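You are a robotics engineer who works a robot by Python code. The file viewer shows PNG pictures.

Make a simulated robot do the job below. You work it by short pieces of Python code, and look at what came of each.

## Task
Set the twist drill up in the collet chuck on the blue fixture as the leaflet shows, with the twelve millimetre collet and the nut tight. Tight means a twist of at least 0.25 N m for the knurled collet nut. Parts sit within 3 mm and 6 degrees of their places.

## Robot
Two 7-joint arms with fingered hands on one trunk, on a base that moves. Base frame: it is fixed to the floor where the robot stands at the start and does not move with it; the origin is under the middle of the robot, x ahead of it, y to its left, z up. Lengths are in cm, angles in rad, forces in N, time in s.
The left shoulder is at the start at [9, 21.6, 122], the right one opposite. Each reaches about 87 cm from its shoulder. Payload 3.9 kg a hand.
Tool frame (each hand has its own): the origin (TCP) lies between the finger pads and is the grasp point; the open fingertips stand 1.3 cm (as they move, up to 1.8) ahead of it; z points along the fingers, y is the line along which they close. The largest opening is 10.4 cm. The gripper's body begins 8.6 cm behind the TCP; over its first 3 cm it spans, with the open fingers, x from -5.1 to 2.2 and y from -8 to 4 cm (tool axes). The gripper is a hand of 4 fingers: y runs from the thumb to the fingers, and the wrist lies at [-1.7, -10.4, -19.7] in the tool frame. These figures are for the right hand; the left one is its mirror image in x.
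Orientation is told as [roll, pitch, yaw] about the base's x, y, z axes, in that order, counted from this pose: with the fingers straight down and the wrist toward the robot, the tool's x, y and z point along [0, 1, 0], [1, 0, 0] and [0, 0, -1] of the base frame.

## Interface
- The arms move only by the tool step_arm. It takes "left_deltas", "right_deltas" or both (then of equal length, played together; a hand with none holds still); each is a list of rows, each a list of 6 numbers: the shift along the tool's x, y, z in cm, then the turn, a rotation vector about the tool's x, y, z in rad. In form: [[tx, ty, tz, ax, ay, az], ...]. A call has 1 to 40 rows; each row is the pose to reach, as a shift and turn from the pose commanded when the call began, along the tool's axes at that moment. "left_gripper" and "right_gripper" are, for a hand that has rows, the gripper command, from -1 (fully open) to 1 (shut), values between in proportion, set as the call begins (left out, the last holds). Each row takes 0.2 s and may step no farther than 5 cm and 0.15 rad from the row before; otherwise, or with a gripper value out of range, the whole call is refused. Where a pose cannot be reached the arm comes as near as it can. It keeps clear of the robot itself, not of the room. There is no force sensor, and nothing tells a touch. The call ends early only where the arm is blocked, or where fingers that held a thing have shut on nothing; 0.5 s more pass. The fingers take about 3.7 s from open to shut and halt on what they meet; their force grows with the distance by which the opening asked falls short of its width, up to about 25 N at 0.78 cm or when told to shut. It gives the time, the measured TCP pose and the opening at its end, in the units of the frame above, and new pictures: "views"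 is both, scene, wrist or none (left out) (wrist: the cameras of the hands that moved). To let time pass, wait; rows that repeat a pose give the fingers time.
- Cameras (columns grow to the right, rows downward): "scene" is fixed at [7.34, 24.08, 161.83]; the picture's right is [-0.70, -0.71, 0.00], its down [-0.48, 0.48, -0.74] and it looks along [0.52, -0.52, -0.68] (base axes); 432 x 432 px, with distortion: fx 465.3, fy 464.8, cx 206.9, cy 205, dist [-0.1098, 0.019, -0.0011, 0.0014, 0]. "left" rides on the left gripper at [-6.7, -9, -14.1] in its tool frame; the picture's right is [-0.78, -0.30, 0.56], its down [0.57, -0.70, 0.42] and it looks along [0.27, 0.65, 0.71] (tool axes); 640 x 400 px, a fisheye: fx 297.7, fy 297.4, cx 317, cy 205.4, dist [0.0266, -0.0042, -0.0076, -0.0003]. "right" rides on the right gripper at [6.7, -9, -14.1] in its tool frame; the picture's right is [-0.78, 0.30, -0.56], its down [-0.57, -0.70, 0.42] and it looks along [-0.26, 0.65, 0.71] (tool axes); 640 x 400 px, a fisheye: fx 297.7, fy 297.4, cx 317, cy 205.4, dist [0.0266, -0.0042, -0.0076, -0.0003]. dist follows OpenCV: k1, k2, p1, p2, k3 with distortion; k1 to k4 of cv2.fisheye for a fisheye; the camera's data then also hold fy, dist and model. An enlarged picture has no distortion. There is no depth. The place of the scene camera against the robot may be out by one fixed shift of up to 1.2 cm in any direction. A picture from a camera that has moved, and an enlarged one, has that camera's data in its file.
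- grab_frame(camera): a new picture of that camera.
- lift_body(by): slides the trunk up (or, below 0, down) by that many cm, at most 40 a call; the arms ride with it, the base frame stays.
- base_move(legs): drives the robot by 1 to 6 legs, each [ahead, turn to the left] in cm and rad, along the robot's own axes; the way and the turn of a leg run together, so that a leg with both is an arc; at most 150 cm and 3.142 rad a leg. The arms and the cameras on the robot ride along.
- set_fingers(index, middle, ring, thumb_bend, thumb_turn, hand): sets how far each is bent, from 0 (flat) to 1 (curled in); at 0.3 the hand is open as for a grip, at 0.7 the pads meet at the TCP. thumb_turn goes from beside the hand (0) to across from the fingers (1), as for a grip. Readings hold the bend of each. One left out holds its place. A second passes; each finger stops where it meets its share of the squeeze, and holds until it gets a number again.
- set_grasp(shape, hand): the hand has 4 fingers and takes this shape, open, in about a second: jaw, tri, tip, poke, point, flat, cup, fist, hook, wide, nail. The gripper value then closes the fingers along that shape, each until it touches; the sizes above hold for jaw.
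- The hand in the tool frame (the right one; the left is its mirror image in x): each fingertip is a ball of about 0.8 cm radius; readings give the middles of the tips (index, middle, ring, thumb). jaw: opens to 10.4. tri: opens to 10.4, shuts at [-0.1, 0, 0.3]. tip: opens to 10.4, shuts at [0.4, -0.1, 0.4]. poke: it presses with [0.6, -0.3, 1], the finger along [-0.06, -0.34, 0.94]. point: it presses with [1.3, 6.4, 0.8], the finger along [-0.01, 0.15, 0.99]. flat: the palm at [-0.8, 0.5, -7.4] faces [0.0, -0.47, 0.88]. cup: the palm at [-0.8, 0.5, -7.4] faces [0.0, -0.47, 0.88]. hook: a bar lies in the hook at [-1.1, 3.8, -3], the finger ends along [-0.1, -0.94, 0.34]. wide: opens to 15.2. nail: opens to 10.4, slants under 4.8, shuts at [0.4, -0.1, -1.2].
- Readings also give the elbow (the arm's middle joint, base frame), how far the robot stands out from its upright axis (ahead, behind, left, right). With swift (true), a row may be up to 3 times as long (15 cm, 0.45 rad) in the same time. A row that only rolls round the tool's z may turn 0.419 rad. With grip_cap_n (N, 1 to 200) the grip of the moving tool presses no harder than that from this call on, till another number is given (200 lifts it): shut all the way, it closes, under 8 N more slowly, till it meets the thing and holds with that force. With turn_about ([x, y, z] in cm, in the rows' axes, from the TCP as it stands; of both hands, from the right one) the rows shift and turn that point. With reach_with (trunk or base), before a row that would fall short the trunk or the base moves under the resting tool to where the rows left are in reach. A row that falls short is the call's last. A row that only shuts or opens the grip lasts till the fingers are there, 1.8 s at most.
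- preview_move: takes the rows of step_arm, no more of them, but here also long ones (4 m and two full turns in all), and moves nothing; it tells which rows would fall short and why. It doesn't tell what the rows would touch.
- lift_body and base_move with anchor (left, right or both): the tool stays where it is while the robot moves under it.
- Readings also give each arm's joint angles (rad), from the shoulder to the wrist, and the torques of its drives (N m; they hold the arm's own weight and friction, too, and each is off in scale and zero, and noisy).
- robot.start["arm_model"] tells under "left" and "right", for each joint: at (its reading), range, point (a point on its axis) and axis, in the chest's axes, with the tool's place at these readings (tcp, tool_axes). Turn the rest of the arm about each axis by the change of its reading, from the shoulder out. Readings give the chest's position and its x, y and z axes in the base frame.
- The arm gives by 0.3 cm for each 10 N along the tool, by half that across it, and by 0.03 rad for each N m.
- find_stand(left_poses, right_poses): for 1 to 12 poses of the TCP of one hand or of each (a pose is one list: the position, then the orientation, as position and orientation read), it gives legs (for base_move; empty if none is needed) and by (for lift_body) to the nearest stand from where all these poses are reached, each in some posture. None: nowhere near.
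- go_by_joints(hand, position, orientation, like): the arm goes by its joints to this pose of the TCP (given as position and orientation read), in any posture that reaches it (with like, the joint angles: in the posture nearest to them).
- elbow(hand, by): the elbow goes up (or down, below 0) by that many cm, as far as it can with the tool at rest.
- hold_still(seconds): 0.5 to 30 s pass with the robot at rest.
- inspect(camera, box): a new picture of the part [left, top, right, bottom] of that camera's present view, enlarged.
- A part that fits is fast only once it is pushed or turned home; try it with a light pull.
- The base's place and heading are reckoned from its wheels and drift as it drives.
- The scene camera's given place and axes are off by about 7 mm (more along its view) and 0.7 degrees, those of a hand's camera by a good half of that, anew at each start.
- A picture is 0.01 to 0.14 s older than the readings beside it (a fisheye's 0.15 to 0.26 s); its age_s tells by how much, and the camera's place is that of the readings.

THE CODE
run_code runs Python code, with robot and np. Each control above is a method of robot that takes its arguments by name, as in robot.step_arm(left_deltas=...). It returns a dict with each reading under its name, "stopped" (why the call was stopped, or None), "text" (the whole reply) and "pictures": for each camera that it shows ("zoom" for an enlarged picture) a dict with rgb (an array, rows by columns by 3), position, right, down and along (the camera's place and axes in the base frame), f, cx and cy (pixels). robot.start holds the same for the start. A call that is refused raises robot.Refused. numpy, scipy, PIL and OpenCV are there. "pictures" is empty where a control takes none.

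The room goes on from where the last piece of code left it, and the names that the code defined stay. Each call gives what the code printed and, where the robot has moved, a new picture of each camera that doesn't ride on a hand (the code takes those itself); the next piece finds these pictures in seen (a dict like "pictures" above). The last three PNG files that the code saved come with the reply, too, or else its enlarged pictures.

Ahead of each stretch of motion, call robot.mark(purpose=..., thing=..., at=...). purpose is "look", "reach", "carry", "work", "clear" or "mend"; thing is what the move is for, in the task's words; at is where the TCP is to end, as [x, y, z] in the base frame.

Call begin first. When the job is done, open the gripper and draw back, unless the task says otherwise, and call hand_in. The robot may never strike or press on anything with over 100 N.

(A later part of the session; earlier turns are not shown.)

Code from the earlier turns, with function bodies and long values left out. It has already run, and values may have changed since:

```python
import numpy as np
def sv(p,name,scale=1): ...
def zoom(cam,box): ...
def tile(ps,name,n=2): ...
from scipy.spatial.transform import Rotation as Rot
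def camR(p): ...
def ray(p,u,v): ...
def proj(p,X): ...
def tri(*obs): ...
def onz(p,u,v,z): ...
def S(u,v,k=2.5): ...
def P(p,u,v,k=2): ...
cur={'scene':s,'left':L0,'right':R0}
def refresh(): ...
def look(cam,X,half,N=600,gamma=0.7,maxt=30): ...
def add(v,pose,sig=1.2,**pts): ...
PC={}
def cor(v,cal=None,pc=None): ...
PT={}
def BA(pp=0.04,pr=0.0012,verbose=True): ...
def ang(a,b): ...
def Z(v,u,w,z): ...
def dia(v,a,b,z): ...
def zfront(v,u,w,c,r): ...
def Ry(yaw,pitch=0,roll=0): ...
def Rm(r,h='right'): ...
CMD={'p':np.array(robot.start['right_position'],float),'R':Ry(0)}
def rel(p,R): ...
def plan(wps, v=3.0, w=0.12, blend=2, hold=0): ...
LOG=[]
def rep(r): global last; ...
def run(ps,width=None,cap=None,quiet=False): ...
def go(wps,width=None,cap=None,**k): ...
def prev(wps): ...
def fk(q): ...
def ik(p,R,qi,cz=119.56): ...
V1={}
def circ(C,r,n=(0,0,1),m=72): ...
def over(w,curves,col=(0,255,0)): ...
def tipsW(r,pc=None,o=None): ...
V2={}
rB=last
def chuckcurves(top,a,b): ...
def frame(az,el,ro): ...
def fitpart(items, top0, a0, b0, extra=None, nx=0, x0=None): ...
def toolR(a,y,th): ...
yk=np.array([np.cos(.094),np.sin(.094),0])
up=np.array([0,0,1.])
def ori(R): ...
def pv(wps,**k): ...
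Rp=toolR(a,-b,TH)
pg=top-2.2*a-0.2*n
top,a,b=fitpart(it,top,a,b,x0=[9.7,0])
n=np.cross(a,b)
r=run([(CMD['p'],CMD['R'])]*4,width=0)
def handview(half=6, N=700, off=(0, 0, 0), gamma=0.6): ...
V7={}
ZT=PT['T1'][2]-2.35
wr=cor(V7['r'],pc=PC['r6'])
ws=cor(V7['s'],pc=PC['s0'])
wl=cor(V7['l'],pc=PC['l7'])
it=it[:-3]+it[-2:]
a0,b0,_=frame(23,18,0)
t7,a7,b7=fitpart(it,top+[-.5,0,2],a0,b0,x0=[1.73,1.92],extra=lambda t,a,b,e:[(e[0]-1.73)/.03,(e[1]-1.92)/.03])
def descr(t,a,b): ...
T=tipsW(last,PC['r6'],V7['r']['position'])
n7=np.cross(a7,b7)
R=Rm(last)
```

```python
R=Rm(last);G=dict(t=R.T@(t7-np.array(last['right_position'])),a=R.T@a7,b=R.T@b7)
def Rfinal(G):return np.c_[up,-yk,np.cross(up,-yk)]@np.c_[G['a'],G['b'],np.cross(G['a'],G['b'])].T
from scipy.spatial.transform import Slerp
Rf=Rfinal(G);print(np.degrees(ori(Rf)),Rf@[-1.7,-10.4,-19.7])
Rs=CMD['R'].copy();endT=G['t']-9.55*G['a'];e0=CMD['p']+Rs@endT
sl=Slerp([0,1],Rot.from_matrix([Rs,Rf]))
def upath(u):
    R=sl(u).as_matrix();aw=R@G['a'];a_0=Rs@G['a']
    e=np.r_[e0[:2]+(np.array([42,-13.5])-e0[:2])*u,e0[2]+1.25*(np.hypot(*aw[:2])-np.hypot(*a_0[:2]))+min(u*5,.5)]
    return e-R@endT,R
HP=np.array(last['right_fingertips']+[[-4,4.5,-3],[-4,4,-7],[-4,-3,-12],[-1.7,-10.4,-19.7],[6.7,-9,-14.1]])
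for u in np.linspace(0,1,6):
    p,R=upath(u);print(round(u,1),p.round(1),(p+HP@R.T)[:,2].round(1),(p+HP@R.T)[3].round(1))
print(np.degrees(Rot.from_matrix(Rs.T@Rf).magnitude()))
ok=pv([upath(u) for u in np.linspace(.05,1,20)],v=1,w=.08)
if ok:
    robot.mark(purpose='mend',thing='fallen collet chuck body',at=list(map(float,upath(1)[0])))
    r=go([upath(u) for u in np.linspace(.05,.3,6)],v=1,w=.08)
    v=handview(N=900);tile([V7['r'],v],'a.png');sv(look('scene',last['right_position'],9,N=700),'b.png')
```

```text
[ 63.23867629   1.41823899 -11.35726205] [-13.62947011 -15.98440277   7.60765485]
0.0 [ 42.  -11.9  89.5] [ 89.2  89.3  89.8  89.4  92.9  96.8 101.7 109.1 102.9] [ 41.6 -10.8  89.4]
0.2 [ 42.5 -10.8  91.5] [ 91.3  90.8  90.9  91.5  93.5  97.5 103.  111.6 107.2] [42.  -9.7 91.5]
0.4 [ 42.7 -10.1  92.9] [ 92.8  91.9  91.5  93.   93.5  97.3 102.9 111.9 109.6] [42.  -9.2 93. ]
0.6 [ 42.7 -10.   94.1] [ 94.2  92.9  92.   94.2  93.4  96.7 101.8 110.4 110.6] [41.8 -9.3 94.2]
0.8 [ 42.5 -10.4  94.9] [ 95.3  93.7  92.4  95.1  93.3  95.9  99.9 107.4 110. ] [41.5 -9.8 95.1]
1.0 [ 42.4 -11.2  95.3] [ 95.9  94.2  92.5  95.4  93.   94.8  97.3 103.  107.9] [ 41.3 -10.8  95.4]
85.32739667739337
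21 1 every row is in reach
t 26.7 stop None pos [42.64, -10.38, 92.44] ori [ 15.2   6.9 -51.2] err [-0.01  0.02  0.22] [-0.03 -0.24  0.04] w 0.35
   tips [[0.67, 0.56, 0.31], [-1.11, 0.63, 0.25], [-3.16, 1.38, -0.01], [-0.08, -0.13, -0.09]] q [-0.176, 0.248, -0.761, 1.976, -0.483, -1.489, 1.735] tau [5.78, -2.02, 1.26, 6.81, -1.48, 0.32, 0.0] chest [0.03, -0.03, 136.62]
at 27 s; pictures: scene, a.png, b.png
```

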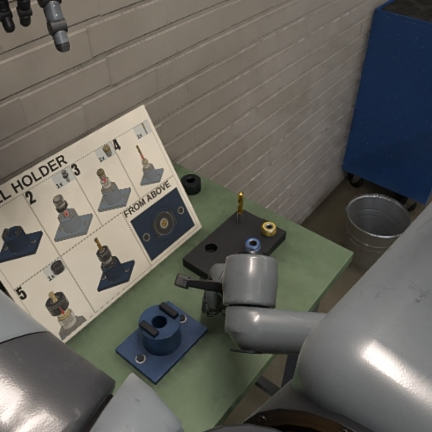

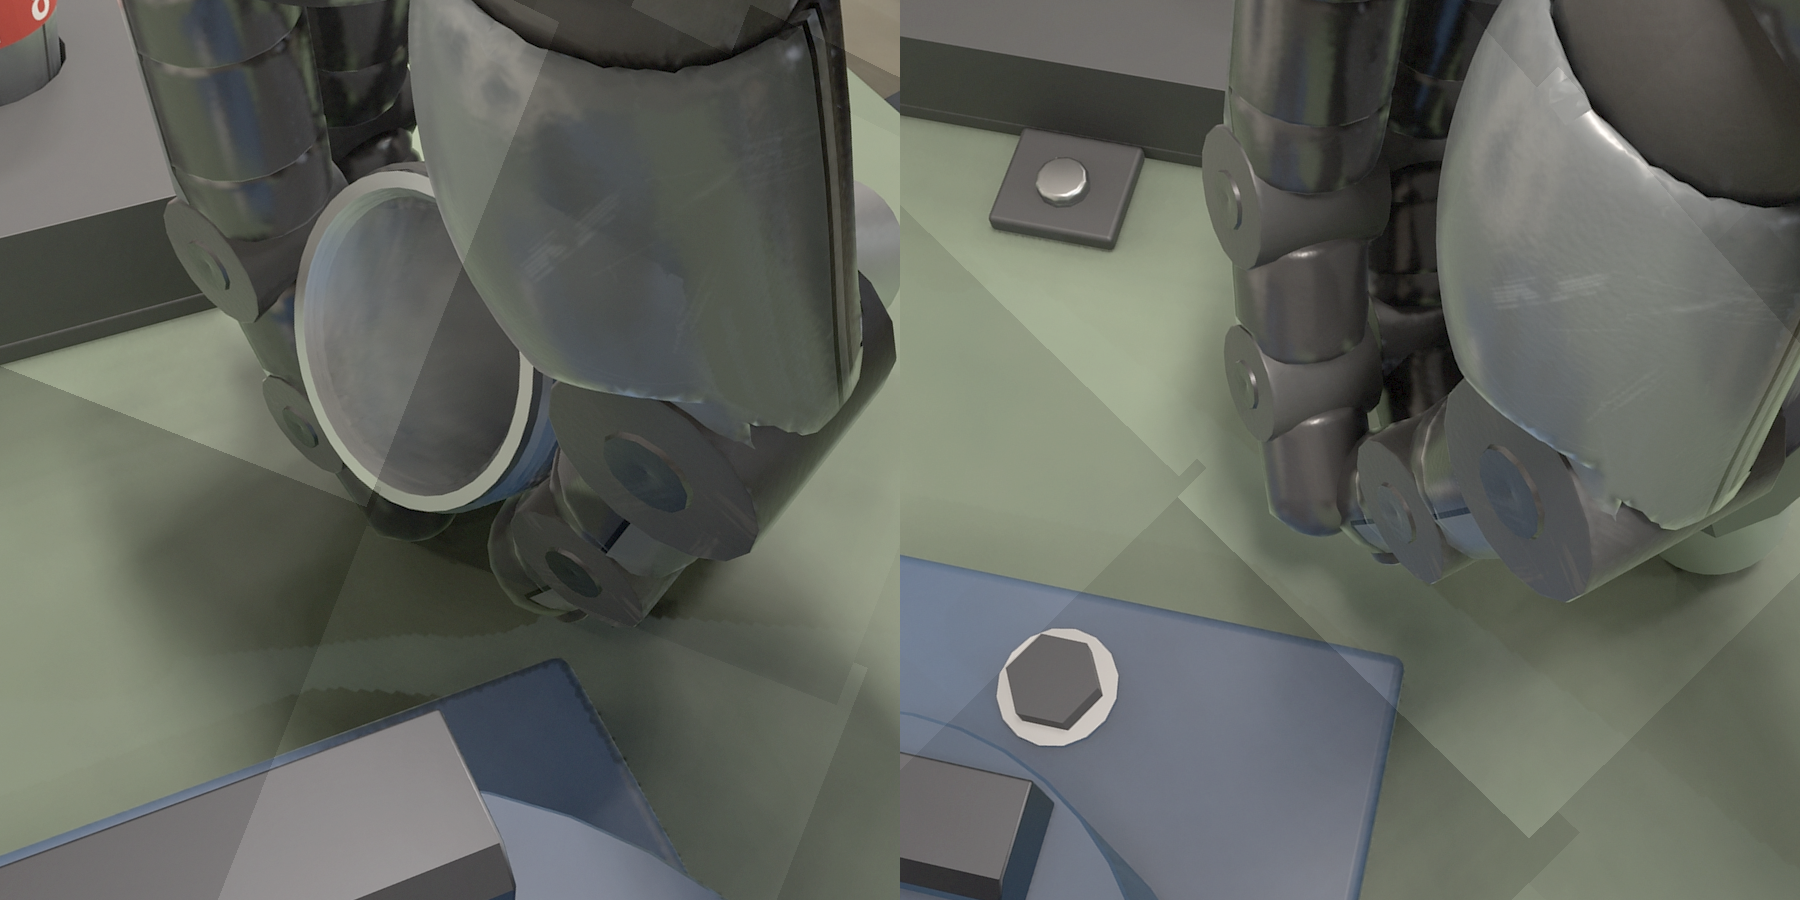

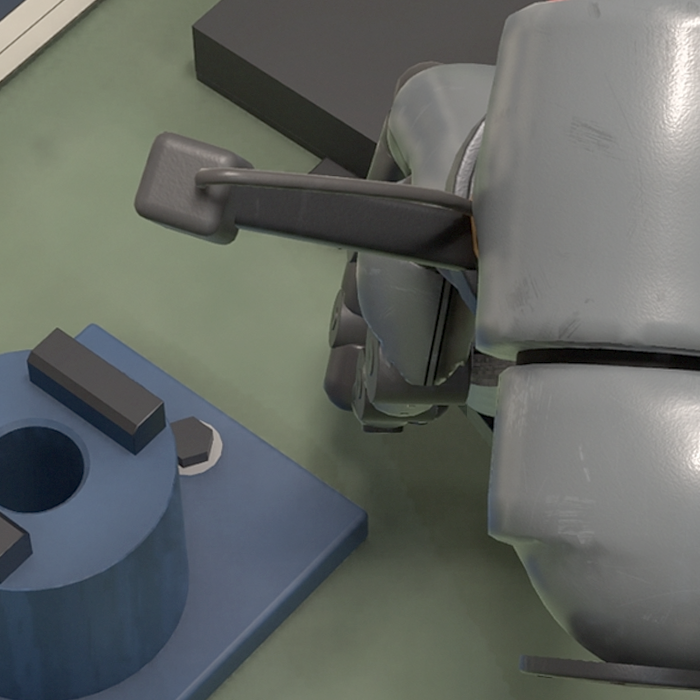

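```python
V8={};r8=last
sv(cur['right'],'a.png',2)
V8['r']=look('right',[38,-11,90],6,N=800,gamma=.5);V8['l']=look('left',[39,-12,92],9,N=800,gamma=.5);V8['s']=look('scene',[40,-11,92],5,N=800,gamma=.5)
tile([V8['r'],V8['s']],'b.png');sv(V8['l'],'c.png');print(last['right_bend'])
```

```text
[0.71, 0.71, 0.66, 0.7, 1.0]
at 27 s; pictures: a.png, b.png, c.png
```

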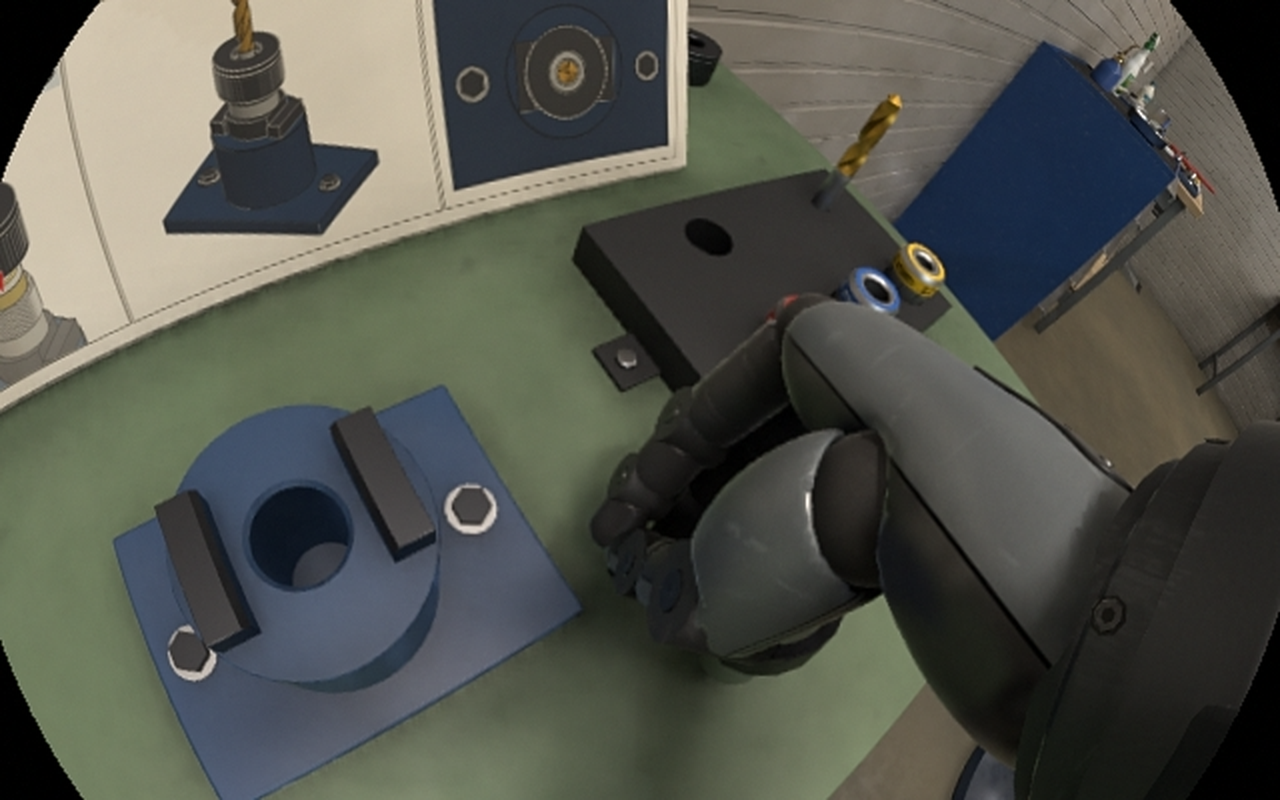

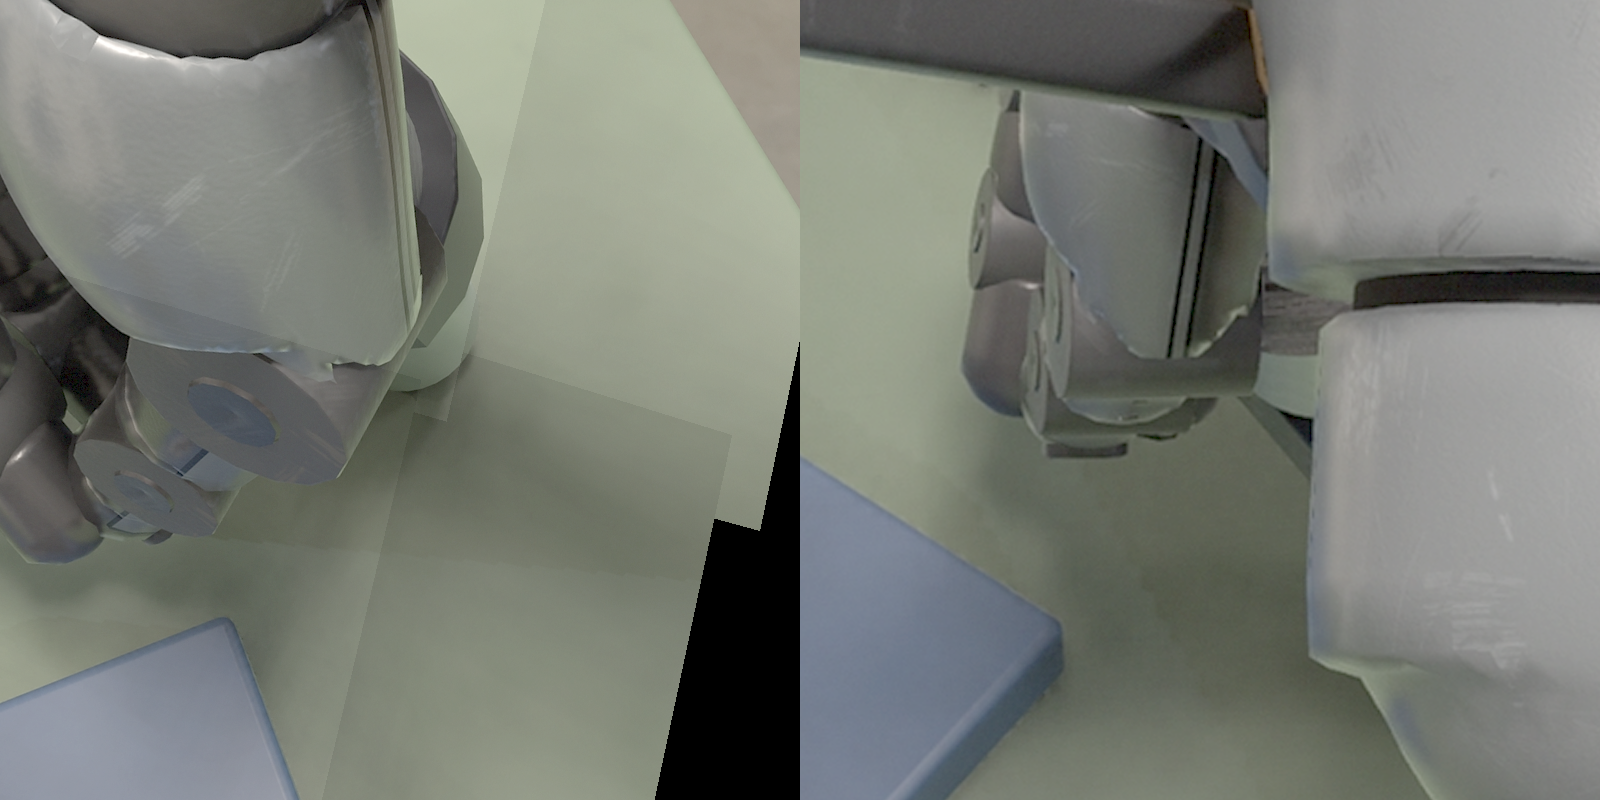

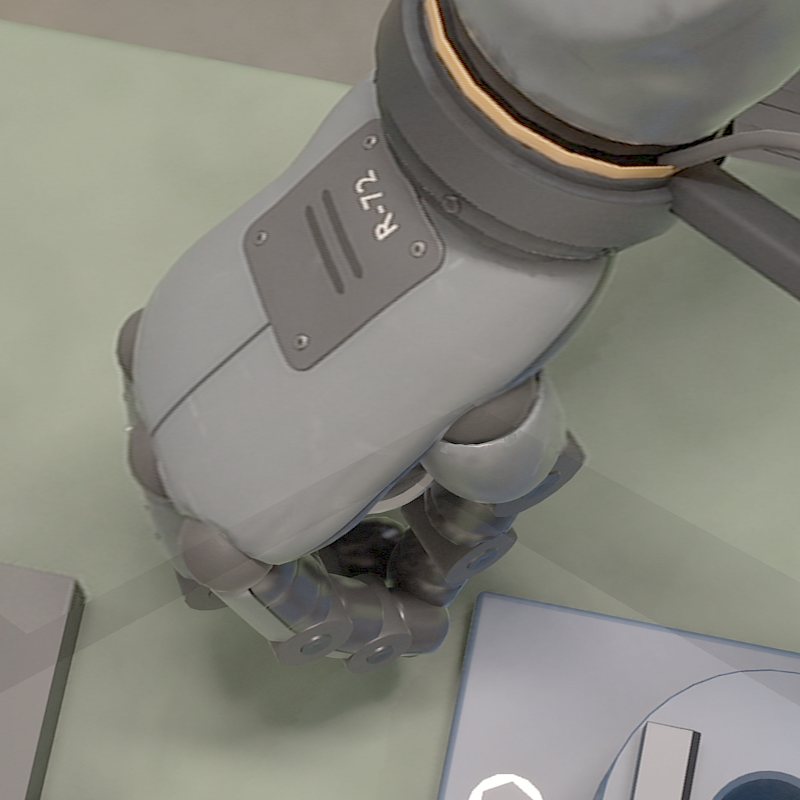

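```python
wr=cor(V8['r']);ws=cor(V8['s'],pc=PC['s0']);wl=cor(V8['l'],pc=PC['l7'])
it=[(wr,'circ',(9.5,1.25),[(395,390),(440,381),(468,355)]),(wr,'sil',1.25,[(476,300)]),
(wr,'circ',(3.05,2.35),[(432,82),(455,130),(459,195),(443,255)]),(wr,'circ',(4.55,2.35),[(482,178),(483,240),(468,290)]),
(ws,'circ',(1.75,1.97),[(462,350),(515,356)]),(ws,'circ',(3.05,1.85),[(462,400),(510,416)]),
(wl,'circ',(0,1.92),[(380,511),(430,483)])]
best=[]
for az,el in((30,60),(30,75),(60,70),(0,70)):
    a0,b0,_=frame(az,el,0)
    t8,a8,b8=fitpart(it,np.array([37.5,-13,88.5])+9.5*a0,a0,b0);descr(t8,a8,b8);print('end',(t8-9.55*a8).round(2),'low',(t8-9.55*a8)[2]-1.25*np.hypot(*a8[:2])-ZT)
T=tipsW(last);n8=np.cross(a8,b8);print(np.c_[(t8-T)@a8,(T-t8)@b8,(T-t8)@n8,np.hypot((T-t8)@b8,(T-t8)@n8)].round(2))
R=Rm(last);print('in tool: top',(R.T@(t8-last['right_position'])).round(2),'a',(R.T@a8).round(3))
def cc(t,a):return [circ(t,1.92,a,40),circ(t-1.75*a,2,a,40),circ(t-3.05*a,2.35,a,40),circ(t-4.55*a,2.35,a,40),circ(t-9.5*a,1.25,a,30)]
tile([over(w,cc(t8,a8)) for w in(wr,ws,wl)],'a.png')
```

```text
res [-3.3 -0.6  1.6 -2.5 -4.2 -1.3  1.   3.6  0.   1.1  2.5 -1.7  0.4 -0.7 -0.6  2.4 -0.9  0.3 -0.3 -0.1 -0.2 -0.3  0.2] x []
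[ 40.63 -12.27  97.5 ] az 20.3 el 72.2 b [-0.482  0.875  0.048]
end [ 37.89 -13.28  88.41] low 0.14740073579574187
res [-3.4 -0.6  1.6 -2.4 -4.2 -1.4  1.   3.6  0.   1.   2.5 -1.7  0.4 -0.7 -0.5  2.4 -0.9  0.   0.1 -0.   0.2 -0.1 -0. ] x []
[ 40.63 -12.27  97.51] az 20.3 el 72.2 b [-0.487  0.872  0.049]
end [ 37.9  -13.28  88.41] low 0.14897248194468204
res [-3.4 -0.6  1.6 -2.4 -4.2 -1.4  1.   3.6  0.   1.   2.5 -1.7  0.4 -0.7 -0.5  2.4 -0.9  0.4  0.2 -0.1  0.3 -0.4  0. ] x []
[ 40.63 -12.27  97.51] az 20.3 el 72.2 b [-0.822  0.537  0.187]
end [ 37.9  -13.28  88.41] low 0.14911998314680375
res [-3.3 -0.6  1.5 -2.6 -4.2 -1.3  1.   3.7  0.   1.   2.5 -1.7  0.4 -0.7 -0.6  2.3 -0.9 -0.2 -0.1  0.1 -0.   0.1  0. ] x []
[ 40.63 -12.27  97.5 ] az 20.2 el 72.2 b [-0.033  0.994 -0.101]
end [ 37.89 -13.28  88.41] low 0.14637883249120875
[[ 3.96  2.35 -4.31  4.91]
 [ 4.86  1.34 -3.15  3.42]
 [ 5.74 -0.41 -2.15  2.19]
 [ 4.01  2.35 -3.22  3.99]]
in tool: top [-1.33 -0.39 -5.6 ] a [ 0.53  -0.018 -0.848]
at 27 s; pictures: a.png
```

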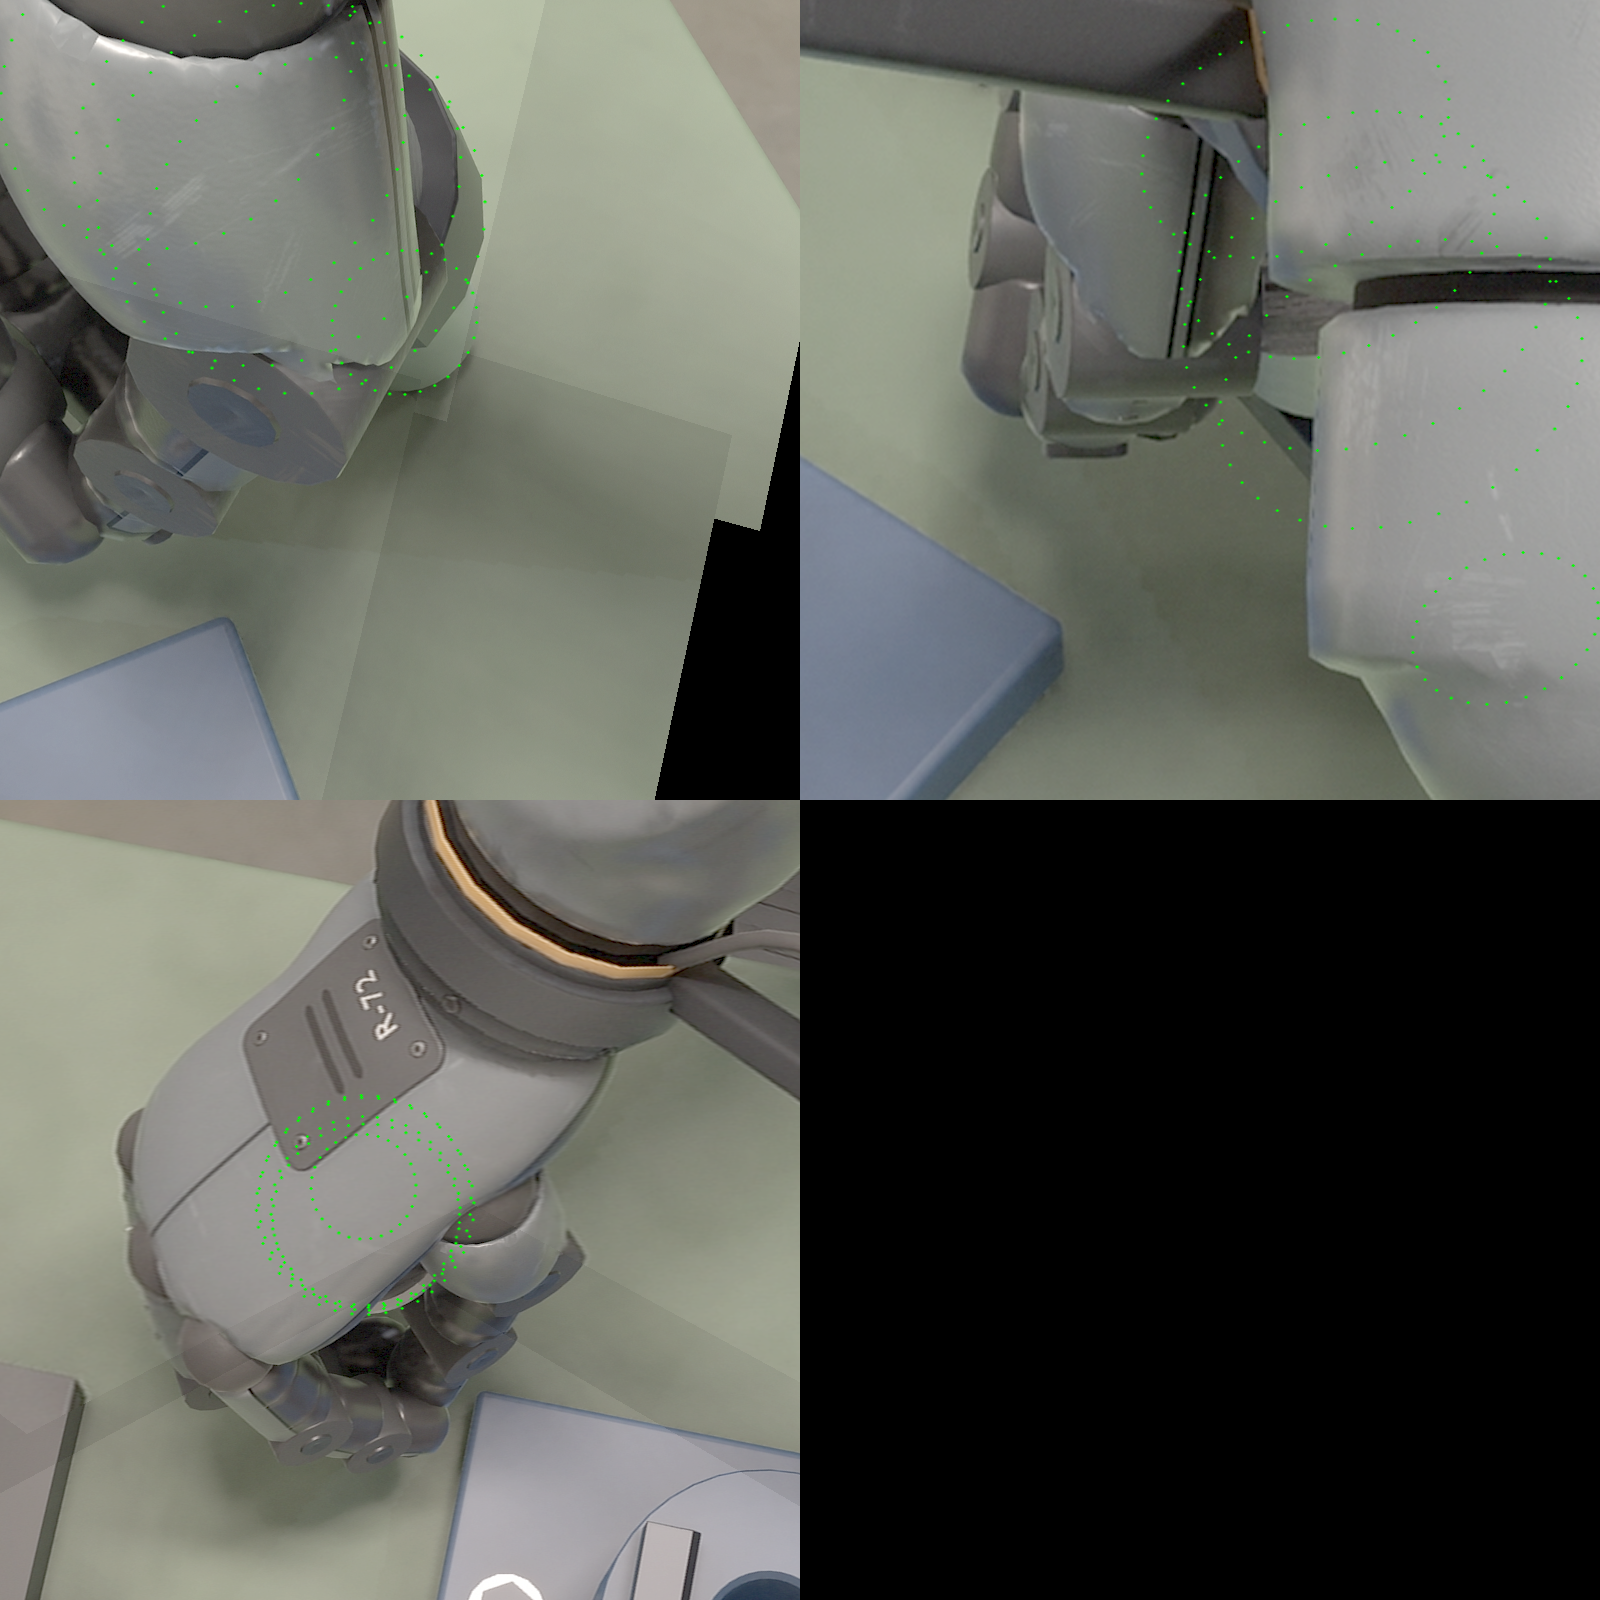

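```python
k=np.cross(a8,up);k/=np.linalg.norm(k);angu=np.arccos(a8[2])
dl=np.cross(a8,k);dl*=-np.sign(dl[2])
piv=t8-9.65*a8+1.12*dl;print(piv,ZT)
pA,RA=CMD['p'].copy(),CMD['R'].copy()
def rp(u):
    Q=Rot.from_rotvec(k*angu*u).as_matrix();return piv+Q@(pA-piv),Q@RA
if pv([rp(u) for u in(.25,.5,.75,1)],v=1,w=.03):
    robot.mark(purpose='mend',thing='fallen collet chuck body',at=list(map(float,rp(1)[0])))
    r=go([rp(u) for u in(.25,.5)],v=1,w=.022)
    refresh();V9={}
    V9['r']=look('right',[38,-12,91],6,N=800,gamma=.5);V9['l']=look('left',[39,-12,94],6,N=800,gamma=.5);V9['s']=look('scene',[38.5,-12.5,93],6,N=800,gamma=.5)
    tile([V9['r'],V9['s']],'b.png');sv(V9['l'],'c.png');sv(cur['right'],'a.png',2)
```

```text
[ 38.86274299 -12.92630117  87.97260291] 87.88168079820674
13 1 every row is in reach
t 29.7 stop None pos [41.9, -10.7, 92.82] ori [ 23.3   4.2 -50.6] err [-0.08 -0.05 -0.03] [-0.08  0.13 -0.19] w 0.12
   tips [[0.68, 0.42, 0.3], [-1.08, 0.62, 0.29], [-3.03, 0.86, 0.0], [-0.15, -0.32, -0.15]] q [-0.279, 0.314, -0.782, 2.023, -0.59, -1.312, 1.857] tau [3.72, -1.31, 1.07, 6.22, -1.36, 0.33, 0.03] chest [0.0, -0.03, 136.62]
at 30 s; pictures: scene, b.png, c.png, a.png
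```

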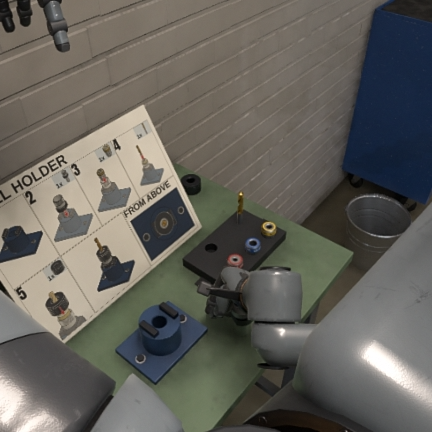

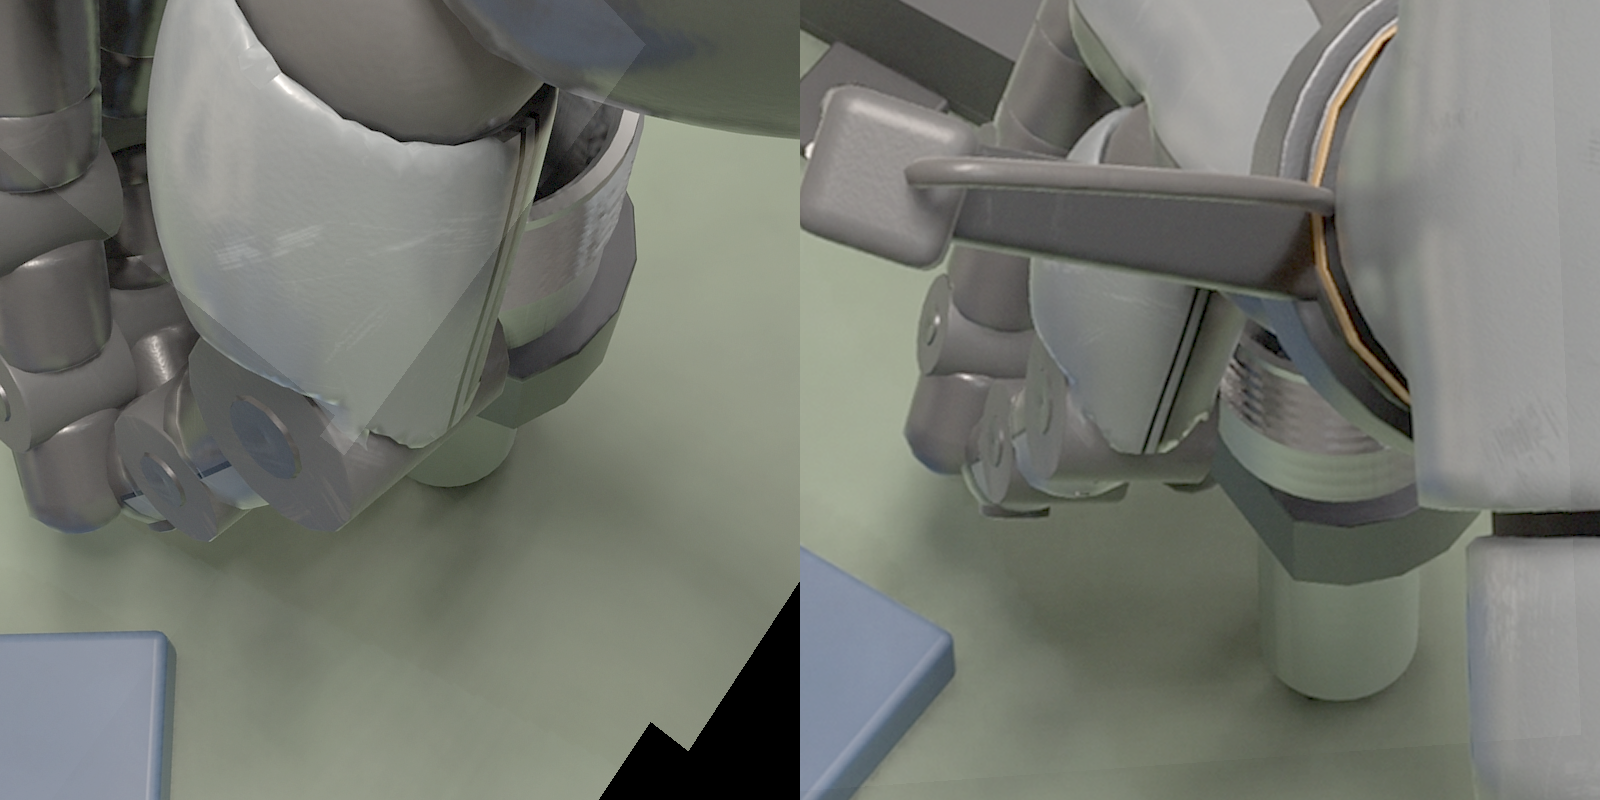

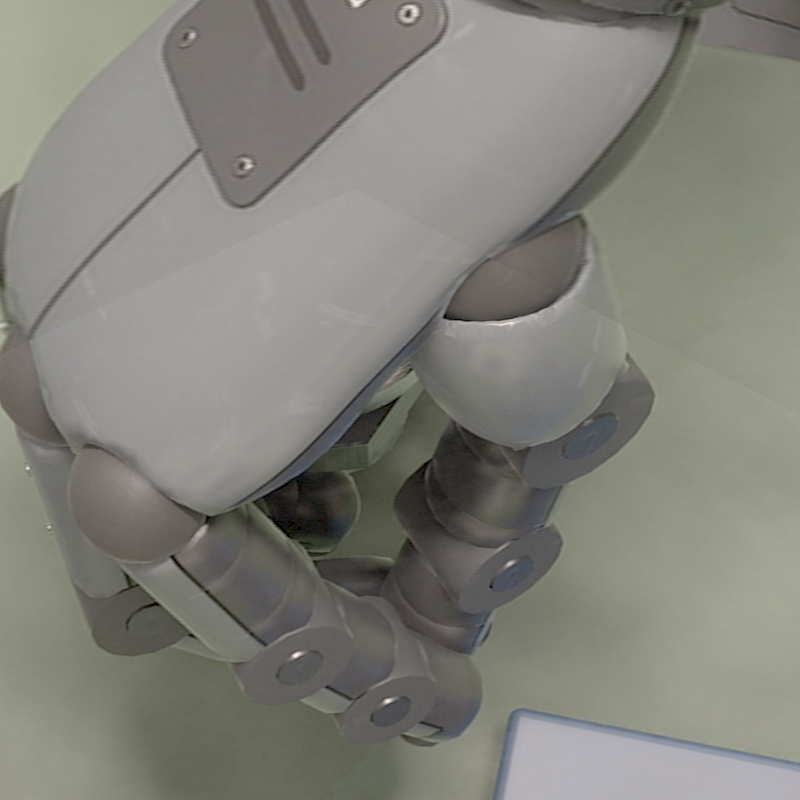

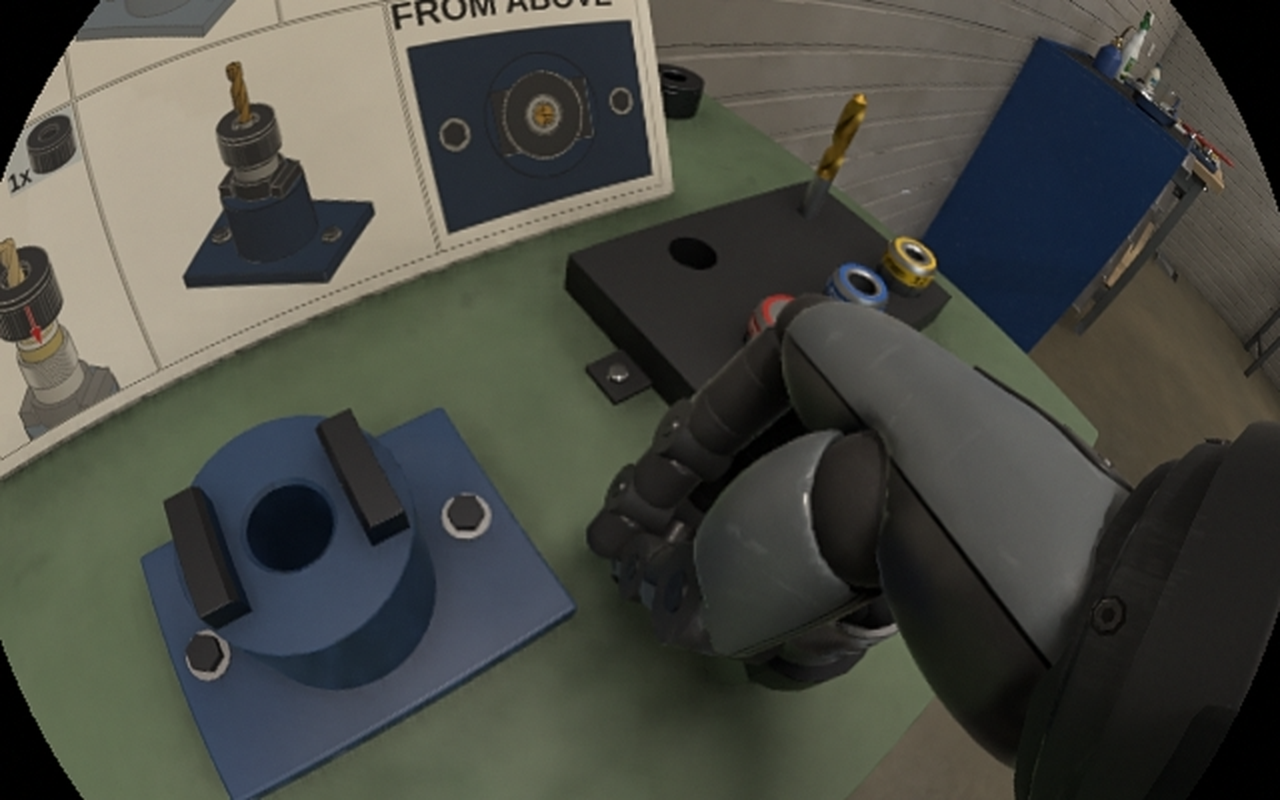

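```python
wr=cor(V9['r']);ws=cor(V9['s'],pc=PC['s0']);wl=cor(V9['l'],pc=PC['l7'])
it=[(ws,'sil',1.22,[(459,580),(460,650),(619,580),(618,640)]),(ws,'circ',(9.5,1.22),[(540,699),(490,687),(595,681)]),
(ws,'circ',(3.1,1.85),[(540,503),(480,490),(600,492)]),(ws,'pt',(3.1,1.51,-1.8),[(494,521)]),(ws,'pt',(4.6,1.51,-1.8),[(491,579)]),(ws,'pt',(4.6,-1.51,-1.8),[(412,485)]),
(wr,'circ',(9.5,1.22),[(450,487),(500,470),(420,480)]),(wr,'circ',(0,1.9),[(530,217),(600,182),(639,120)]),(wr,'circ',(3.1,2.35),[(522,380),(578,353),(618,308),(636,259)])]
a0,b0,_=frame(10,89.9,0)
t9,a9,b9=fitpart(it,[37.8,-13.3,97.5],a0,b0);descr(t9,a9,b9);print('end',(t9-9.65*a9).round(2),'b az',np.degrees(np.arctan2(b9[1],b9[0])))
R=Rm(last);print('in tool: top',(R.T@(t9-last['right_position'])).round(2),'a',(R.T@a9).round(3))
tile([over(w,cc(t9,a9)+chuckcurves(t9,a9,b9)) for w in(wr,ws,wl)],'a.png',3)
```

```text
res [ -1.    1.5   2.9   1.2  -3.3  -1.5  -0.9  -0.5  -4.5   4.1  -0.7   6.2   3.7   5.6 -27.2 -22.8  11.    6.4  11.8   1.2   2.   -0.4   1.6   0.9
  -1.8  -4.4  -0.    0.1   2.3   0.   -0.    0. ] x []
[ 37.83 -13.31  97.63] az 41.1 el 88.5 b [-0.972  0.235  0.015]
end [ 37.64 -13.47  87.98] b az 166.4356836013798
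in tool: top [-2.53 -0.92 -6.26] a [ 0.418 -0.075 -0.905]
at 30 s; pictures: none, as the robot has not moved
```

```python
it2=[x for x in it if x[1]!='pt']
t9,a9,_=fitpart(it2,t9,a9,b9);descr(t9,a9,b9)
t9,a9,_=fitpart(it2,t9,up,np.array([0,1.,0]),extra=lambda t,a,b,e:[a[0]/1e-4,a[1]/1e-4]);print(t9)
for uv,d in(((494,521),3.1),((491,579),4.6),((412,485),4.6)):
    q=onz(ws,*uv,t9[2]-d)-t9;print(np.hypot(*q[:2]).round(2),np.degrees(np.arctan2(q[1],q[0])).round(1))
for uv,d in(((367,444),3.1),((369,467),4.6)):
    q=onz(wl,*uv,t9[2]-d)-t9;print('l',np.hypot(*q[:2]).round(2),np.degrees(np.arctan2(q[1],q[0])).round(1))
r1=LOG[0][1]
def toolray(w,r,u,v):
    o,d=ray(w,u,v);R=Rm(r);return R.T@(o-r['right_position']),R.T@d
def tri2(*rs):
    A=sum(np.eye(3)-np.outer(d,d) for o,d in rs);X=np.linalg.solve(A,sum((np.eye(3)-np.outer(d,d))@o for o,d in rs));return X.round(2),[np.linalg.norm(np.cross(X-o,d)).round(2) for o,d in rs]
w1=cor(V1['s'],pc=PC['s0']);w1l=cor(V1['l'],pc=PC['l0'])
print('thumb ball',tri2(toolray(w1,r1,497,65),toolray(wl,last,520,285)))
print('idx knuckle',tri2(toolray(w1,r1,308,210),toolray(wl,last,135,505),toolray(w1l,r1,380,325)))
print('mid knuckle',tri2(toolray(w1,r1,228,170),toolray(w1l,r1,258,340)))
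for nm,w,r,uv,x in[('thenar',w1,r1,(497,120),0),('tMCP',w1,r1,(543,175),1.1),('tIP',w1,r1,(538,263),1),('iPIP',w1,r1,(285,390),2.1),('iDIP',w1,r1,(282,465),1.95),
   ('c tMCP',cor(V2['s2'],pc=PC['s0']),rB,(633,115),1.1),('c tIP',cor(V2['s2'],pc=PC['s0']),rB,(585,270),1),('c iPIP',cor(V2['s2'],pc=PC['s0']),rB,(298,418),2.0),('c iDIP',cor(V2['s2'],pc=PC['s0']),rB,(320,505),1.8)]:
    o,d=toolray(w,r,*uv);print(nm,(o+d*(x-o[0])/d[0]).round(2))
tile([over(w,cc(t9,a9)) for w in(wr,ws)],'a.png',2)
```

```text
res [-1.4  1.3  3.3  1.5 -3.3 -1.6 -0.6 -1.  -5.3  4.  10.9  6.7 11.5  0.2  1.5 -0.2  1.   0.6 -1.8 -4.  -0.  -0.   0.   0.   0.  -0. ] x []
[ 37.84 -13.29  97.61] az 44.7 el 88.4 b [-0.972  0.235  0.015]
res [-0.5 -0.6  2.7  3.3 -4.1 -2.8 -0.6 -1.9 -2.5 -0.2 10.5  8.5 10.   4.4  2.4 -2.7  4.9  2.9 -1.  -4.4 -0.   0.   0.  -0.  -0.  -0.   0.   0. ] x []
[ 37.72957048 -13.515094    97.45429891]
2.22 112.5
2.25 111.5
1.94 52.8
l 2.27 31.1
l 2.28 31.6
thumb ball (array([ 1.48, -2.84, -9.19]), [np.float64(0.02), np.float64(0.02)])
idx knuckle (array([ 1.22,  2.93, -7.68]), [np.float64(0.02), np.float64(0.08), np.float64(0.09)])
mid knuckle (array([-1.15,  3.49, -7.71]), [np.float64(0.06), np.float64(0.06)])
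thenar [ 0.   -4.22 -5.99]
tMCP [ 1.1  -4.81 -4.58]
tIP [ 1.   -4.82 -1.63]
iPIP [ 2.1   4.48 -3.49]
iDIP [ 1.95  4.54 -0.96]
c tMCP [ 1.1  -4.24 -4.75]
c tIP [ 1.   -3.33 -1.7 ]
c iPIP [ 2.    3.81 -3.47]
c iDIP [ 1.8   3.23 -0.95]
at 30 s; pictures: a.png
```

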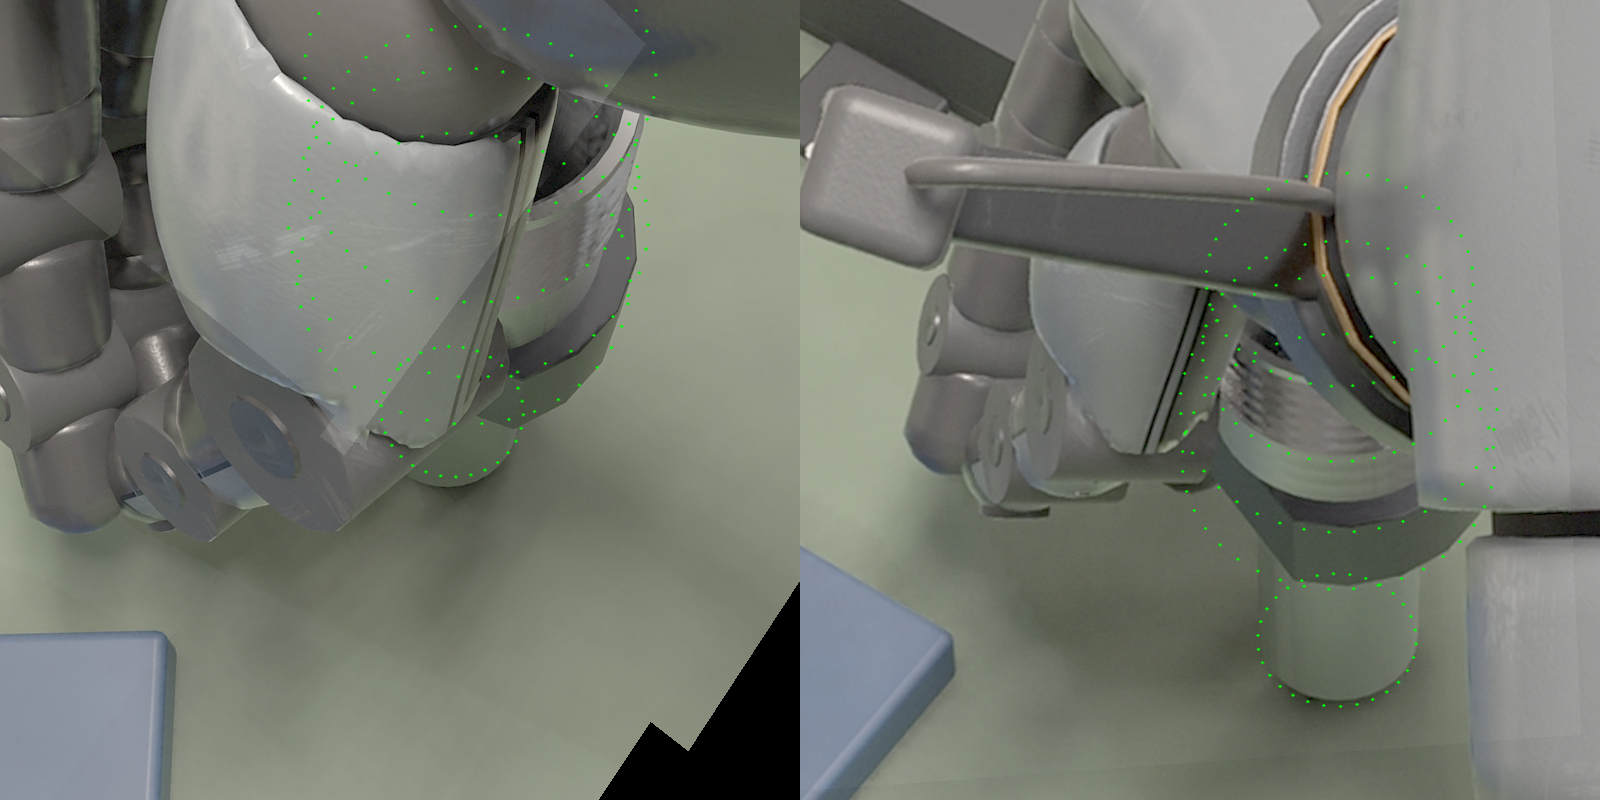

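```python
tc=np.array([37.75,-13.42,97.55]);pA,RA=CMD['p'].copy(),CMD['R'].copy()
tT0=RA.T@(tc-pA);aT0=RA.T@up
kk=np.cross(RA[:,2],-up);an=np.arcsin(np.linalg.norm(kk));kk/=np.linalg.norm(kk)
Rv=Rot.from_rotvec(kk*an).as_matrix()@RA;y0=np.degrees(ori(Rv)[2]);print(y0,np.degrees(an))
def sw(u,yaw):
    R=Rot.from_euler('z',yaw-y0,degrees=True).as_matrix()@Rot.from_rotvec(kk*an*u).as_matrix()@RA
    tT=tT0+(np.array([0,0,-3.])-tT0)*np.array([u,min(1,2*u),min(1,1.5*u)]);return tc-R@tT,R
caps=[((1.48,-2.84,-9.19),(.5,-5,-4.6),1.45),((.5,-5,-4.6),(.1,-5.3,-1.6),1.1),((.1,-5.3,-1.6),(0,-4.8,.25),.9),
 ((1.2,2.9,-7.7),(1.2,4.7,-3.5),1.1),((1.2,4.7,-3.5),(1.1,4.8,.4),1),((-1.15,3.5,-7.7),(-1.1,5.2,-3.5),1.1),((-1.1,5.2,-3.5),(-1.1,4.8,.4),1),((-3.4,2.9,-7.9),(-3.4,4.8,-3.7),1.1),((-3.4,4.8,-3.7),(-3.4,4.8,.1),1)]
def clear(p,R):
    out=[]
    for A,B,rr in caps:
        X=p+np.linspace(A,B,12)@R.T;d=tc[2]-X[:,2];rad=np.hypot(*(X-tc)[:,:2].T)
        out.append(min(np.hypot(np.maximum(rad-r_,0),np.maximum(np.maximum(d0-d,d-d1),0)).min() for d0,d1,r_ in[(0,3.1,2),(3.1,4.6,2.35),(4.6,9.7,1.25)])-rr)
    return np.round(out,1)
wps=[sw(u,y0+40*u*u) for u in np.linspace(.1,1,10)]+[sw(1,y) for y in(20,50,71.6)]
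for q in [sw(0,y0)]+wps[:10:2]+wps[-1:]:print(q[0].round(1),clear(*q))
if pv(wps,v=1.0,w=.12):
    robot.mark(purpose='mend',thing='fallen collet chuck body',at=[37.75,-13.4,91.8])
    r=run([(CMD['p'],CMD['R'])]*3,width=8)
    refresh();V10={};V10['s']=look('scene',[38.5,-12.5,93],6,N=800,gamma=.5);V10['r']=look('right',[38,-12,91],6,N=800,gamma=.5)
    tile([over(cor(V10['s'],pc=PC['s0']),cc(tc,up)),V10['r']],'a.png')
```

```text
-51.32467463590036 23.831521494798093
[ 42.  -10.6  92.9] [1.7 2.4 3.2 2.8 4.2 2.  3.2 1.2 2.1]
[ 41.4 -10.9  93. ] [1.6 2.3 2.9 2.6 3.8 1.9 2.8 1.2 1.9]
[ 40.2 -11.4  93.5] [1.7 2.2 2.4 2.3 3.  1.8 2.1 1.5 1.6]
[ 39.1 -11.7  94.1] [2.  2.3 2.1 2.  2.3 1.7 1.4 1.7 1.4]
[ 38.3 -12.4  94.7] [2.2 2.2 1.8 2.  1.9 2.  1.4 2.3 1.8]
[ 37.9 -13.   94.6] [2.  2.1 1.6 1.8 1.7 2.1 1.5 2.6 2.3]
[ 37.8 -13.4  94.6] [2.  2.1 1.6 1.7 1.6 2.2 1.6 2.8 2.5]
23 1 every row is in reach
t 31.4 stop None pos [41.89, -10.69, 92.84] ori [ 23.3   4.4 -50.6] err [-0.09 -0.04 -0.01] [ 0.    0.21 -0.19] w 8.29
   tips [[1.08, 4.66, 0.58], [-1.1, 4.78, 0.37], [-3.41, 4.74, -0.04], [-0.01, -4.83, 0.29]] q [-0.279, 0.314, -0.782, 2.023, -0.59, -1.312, 1.857] tau [3.67, -0.89, 1.12, 6.27, -1.32, 0.28, 0.02] chest [0.0, -0.02, 136.62]
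at 31 s; pictures: scene, a.png
```

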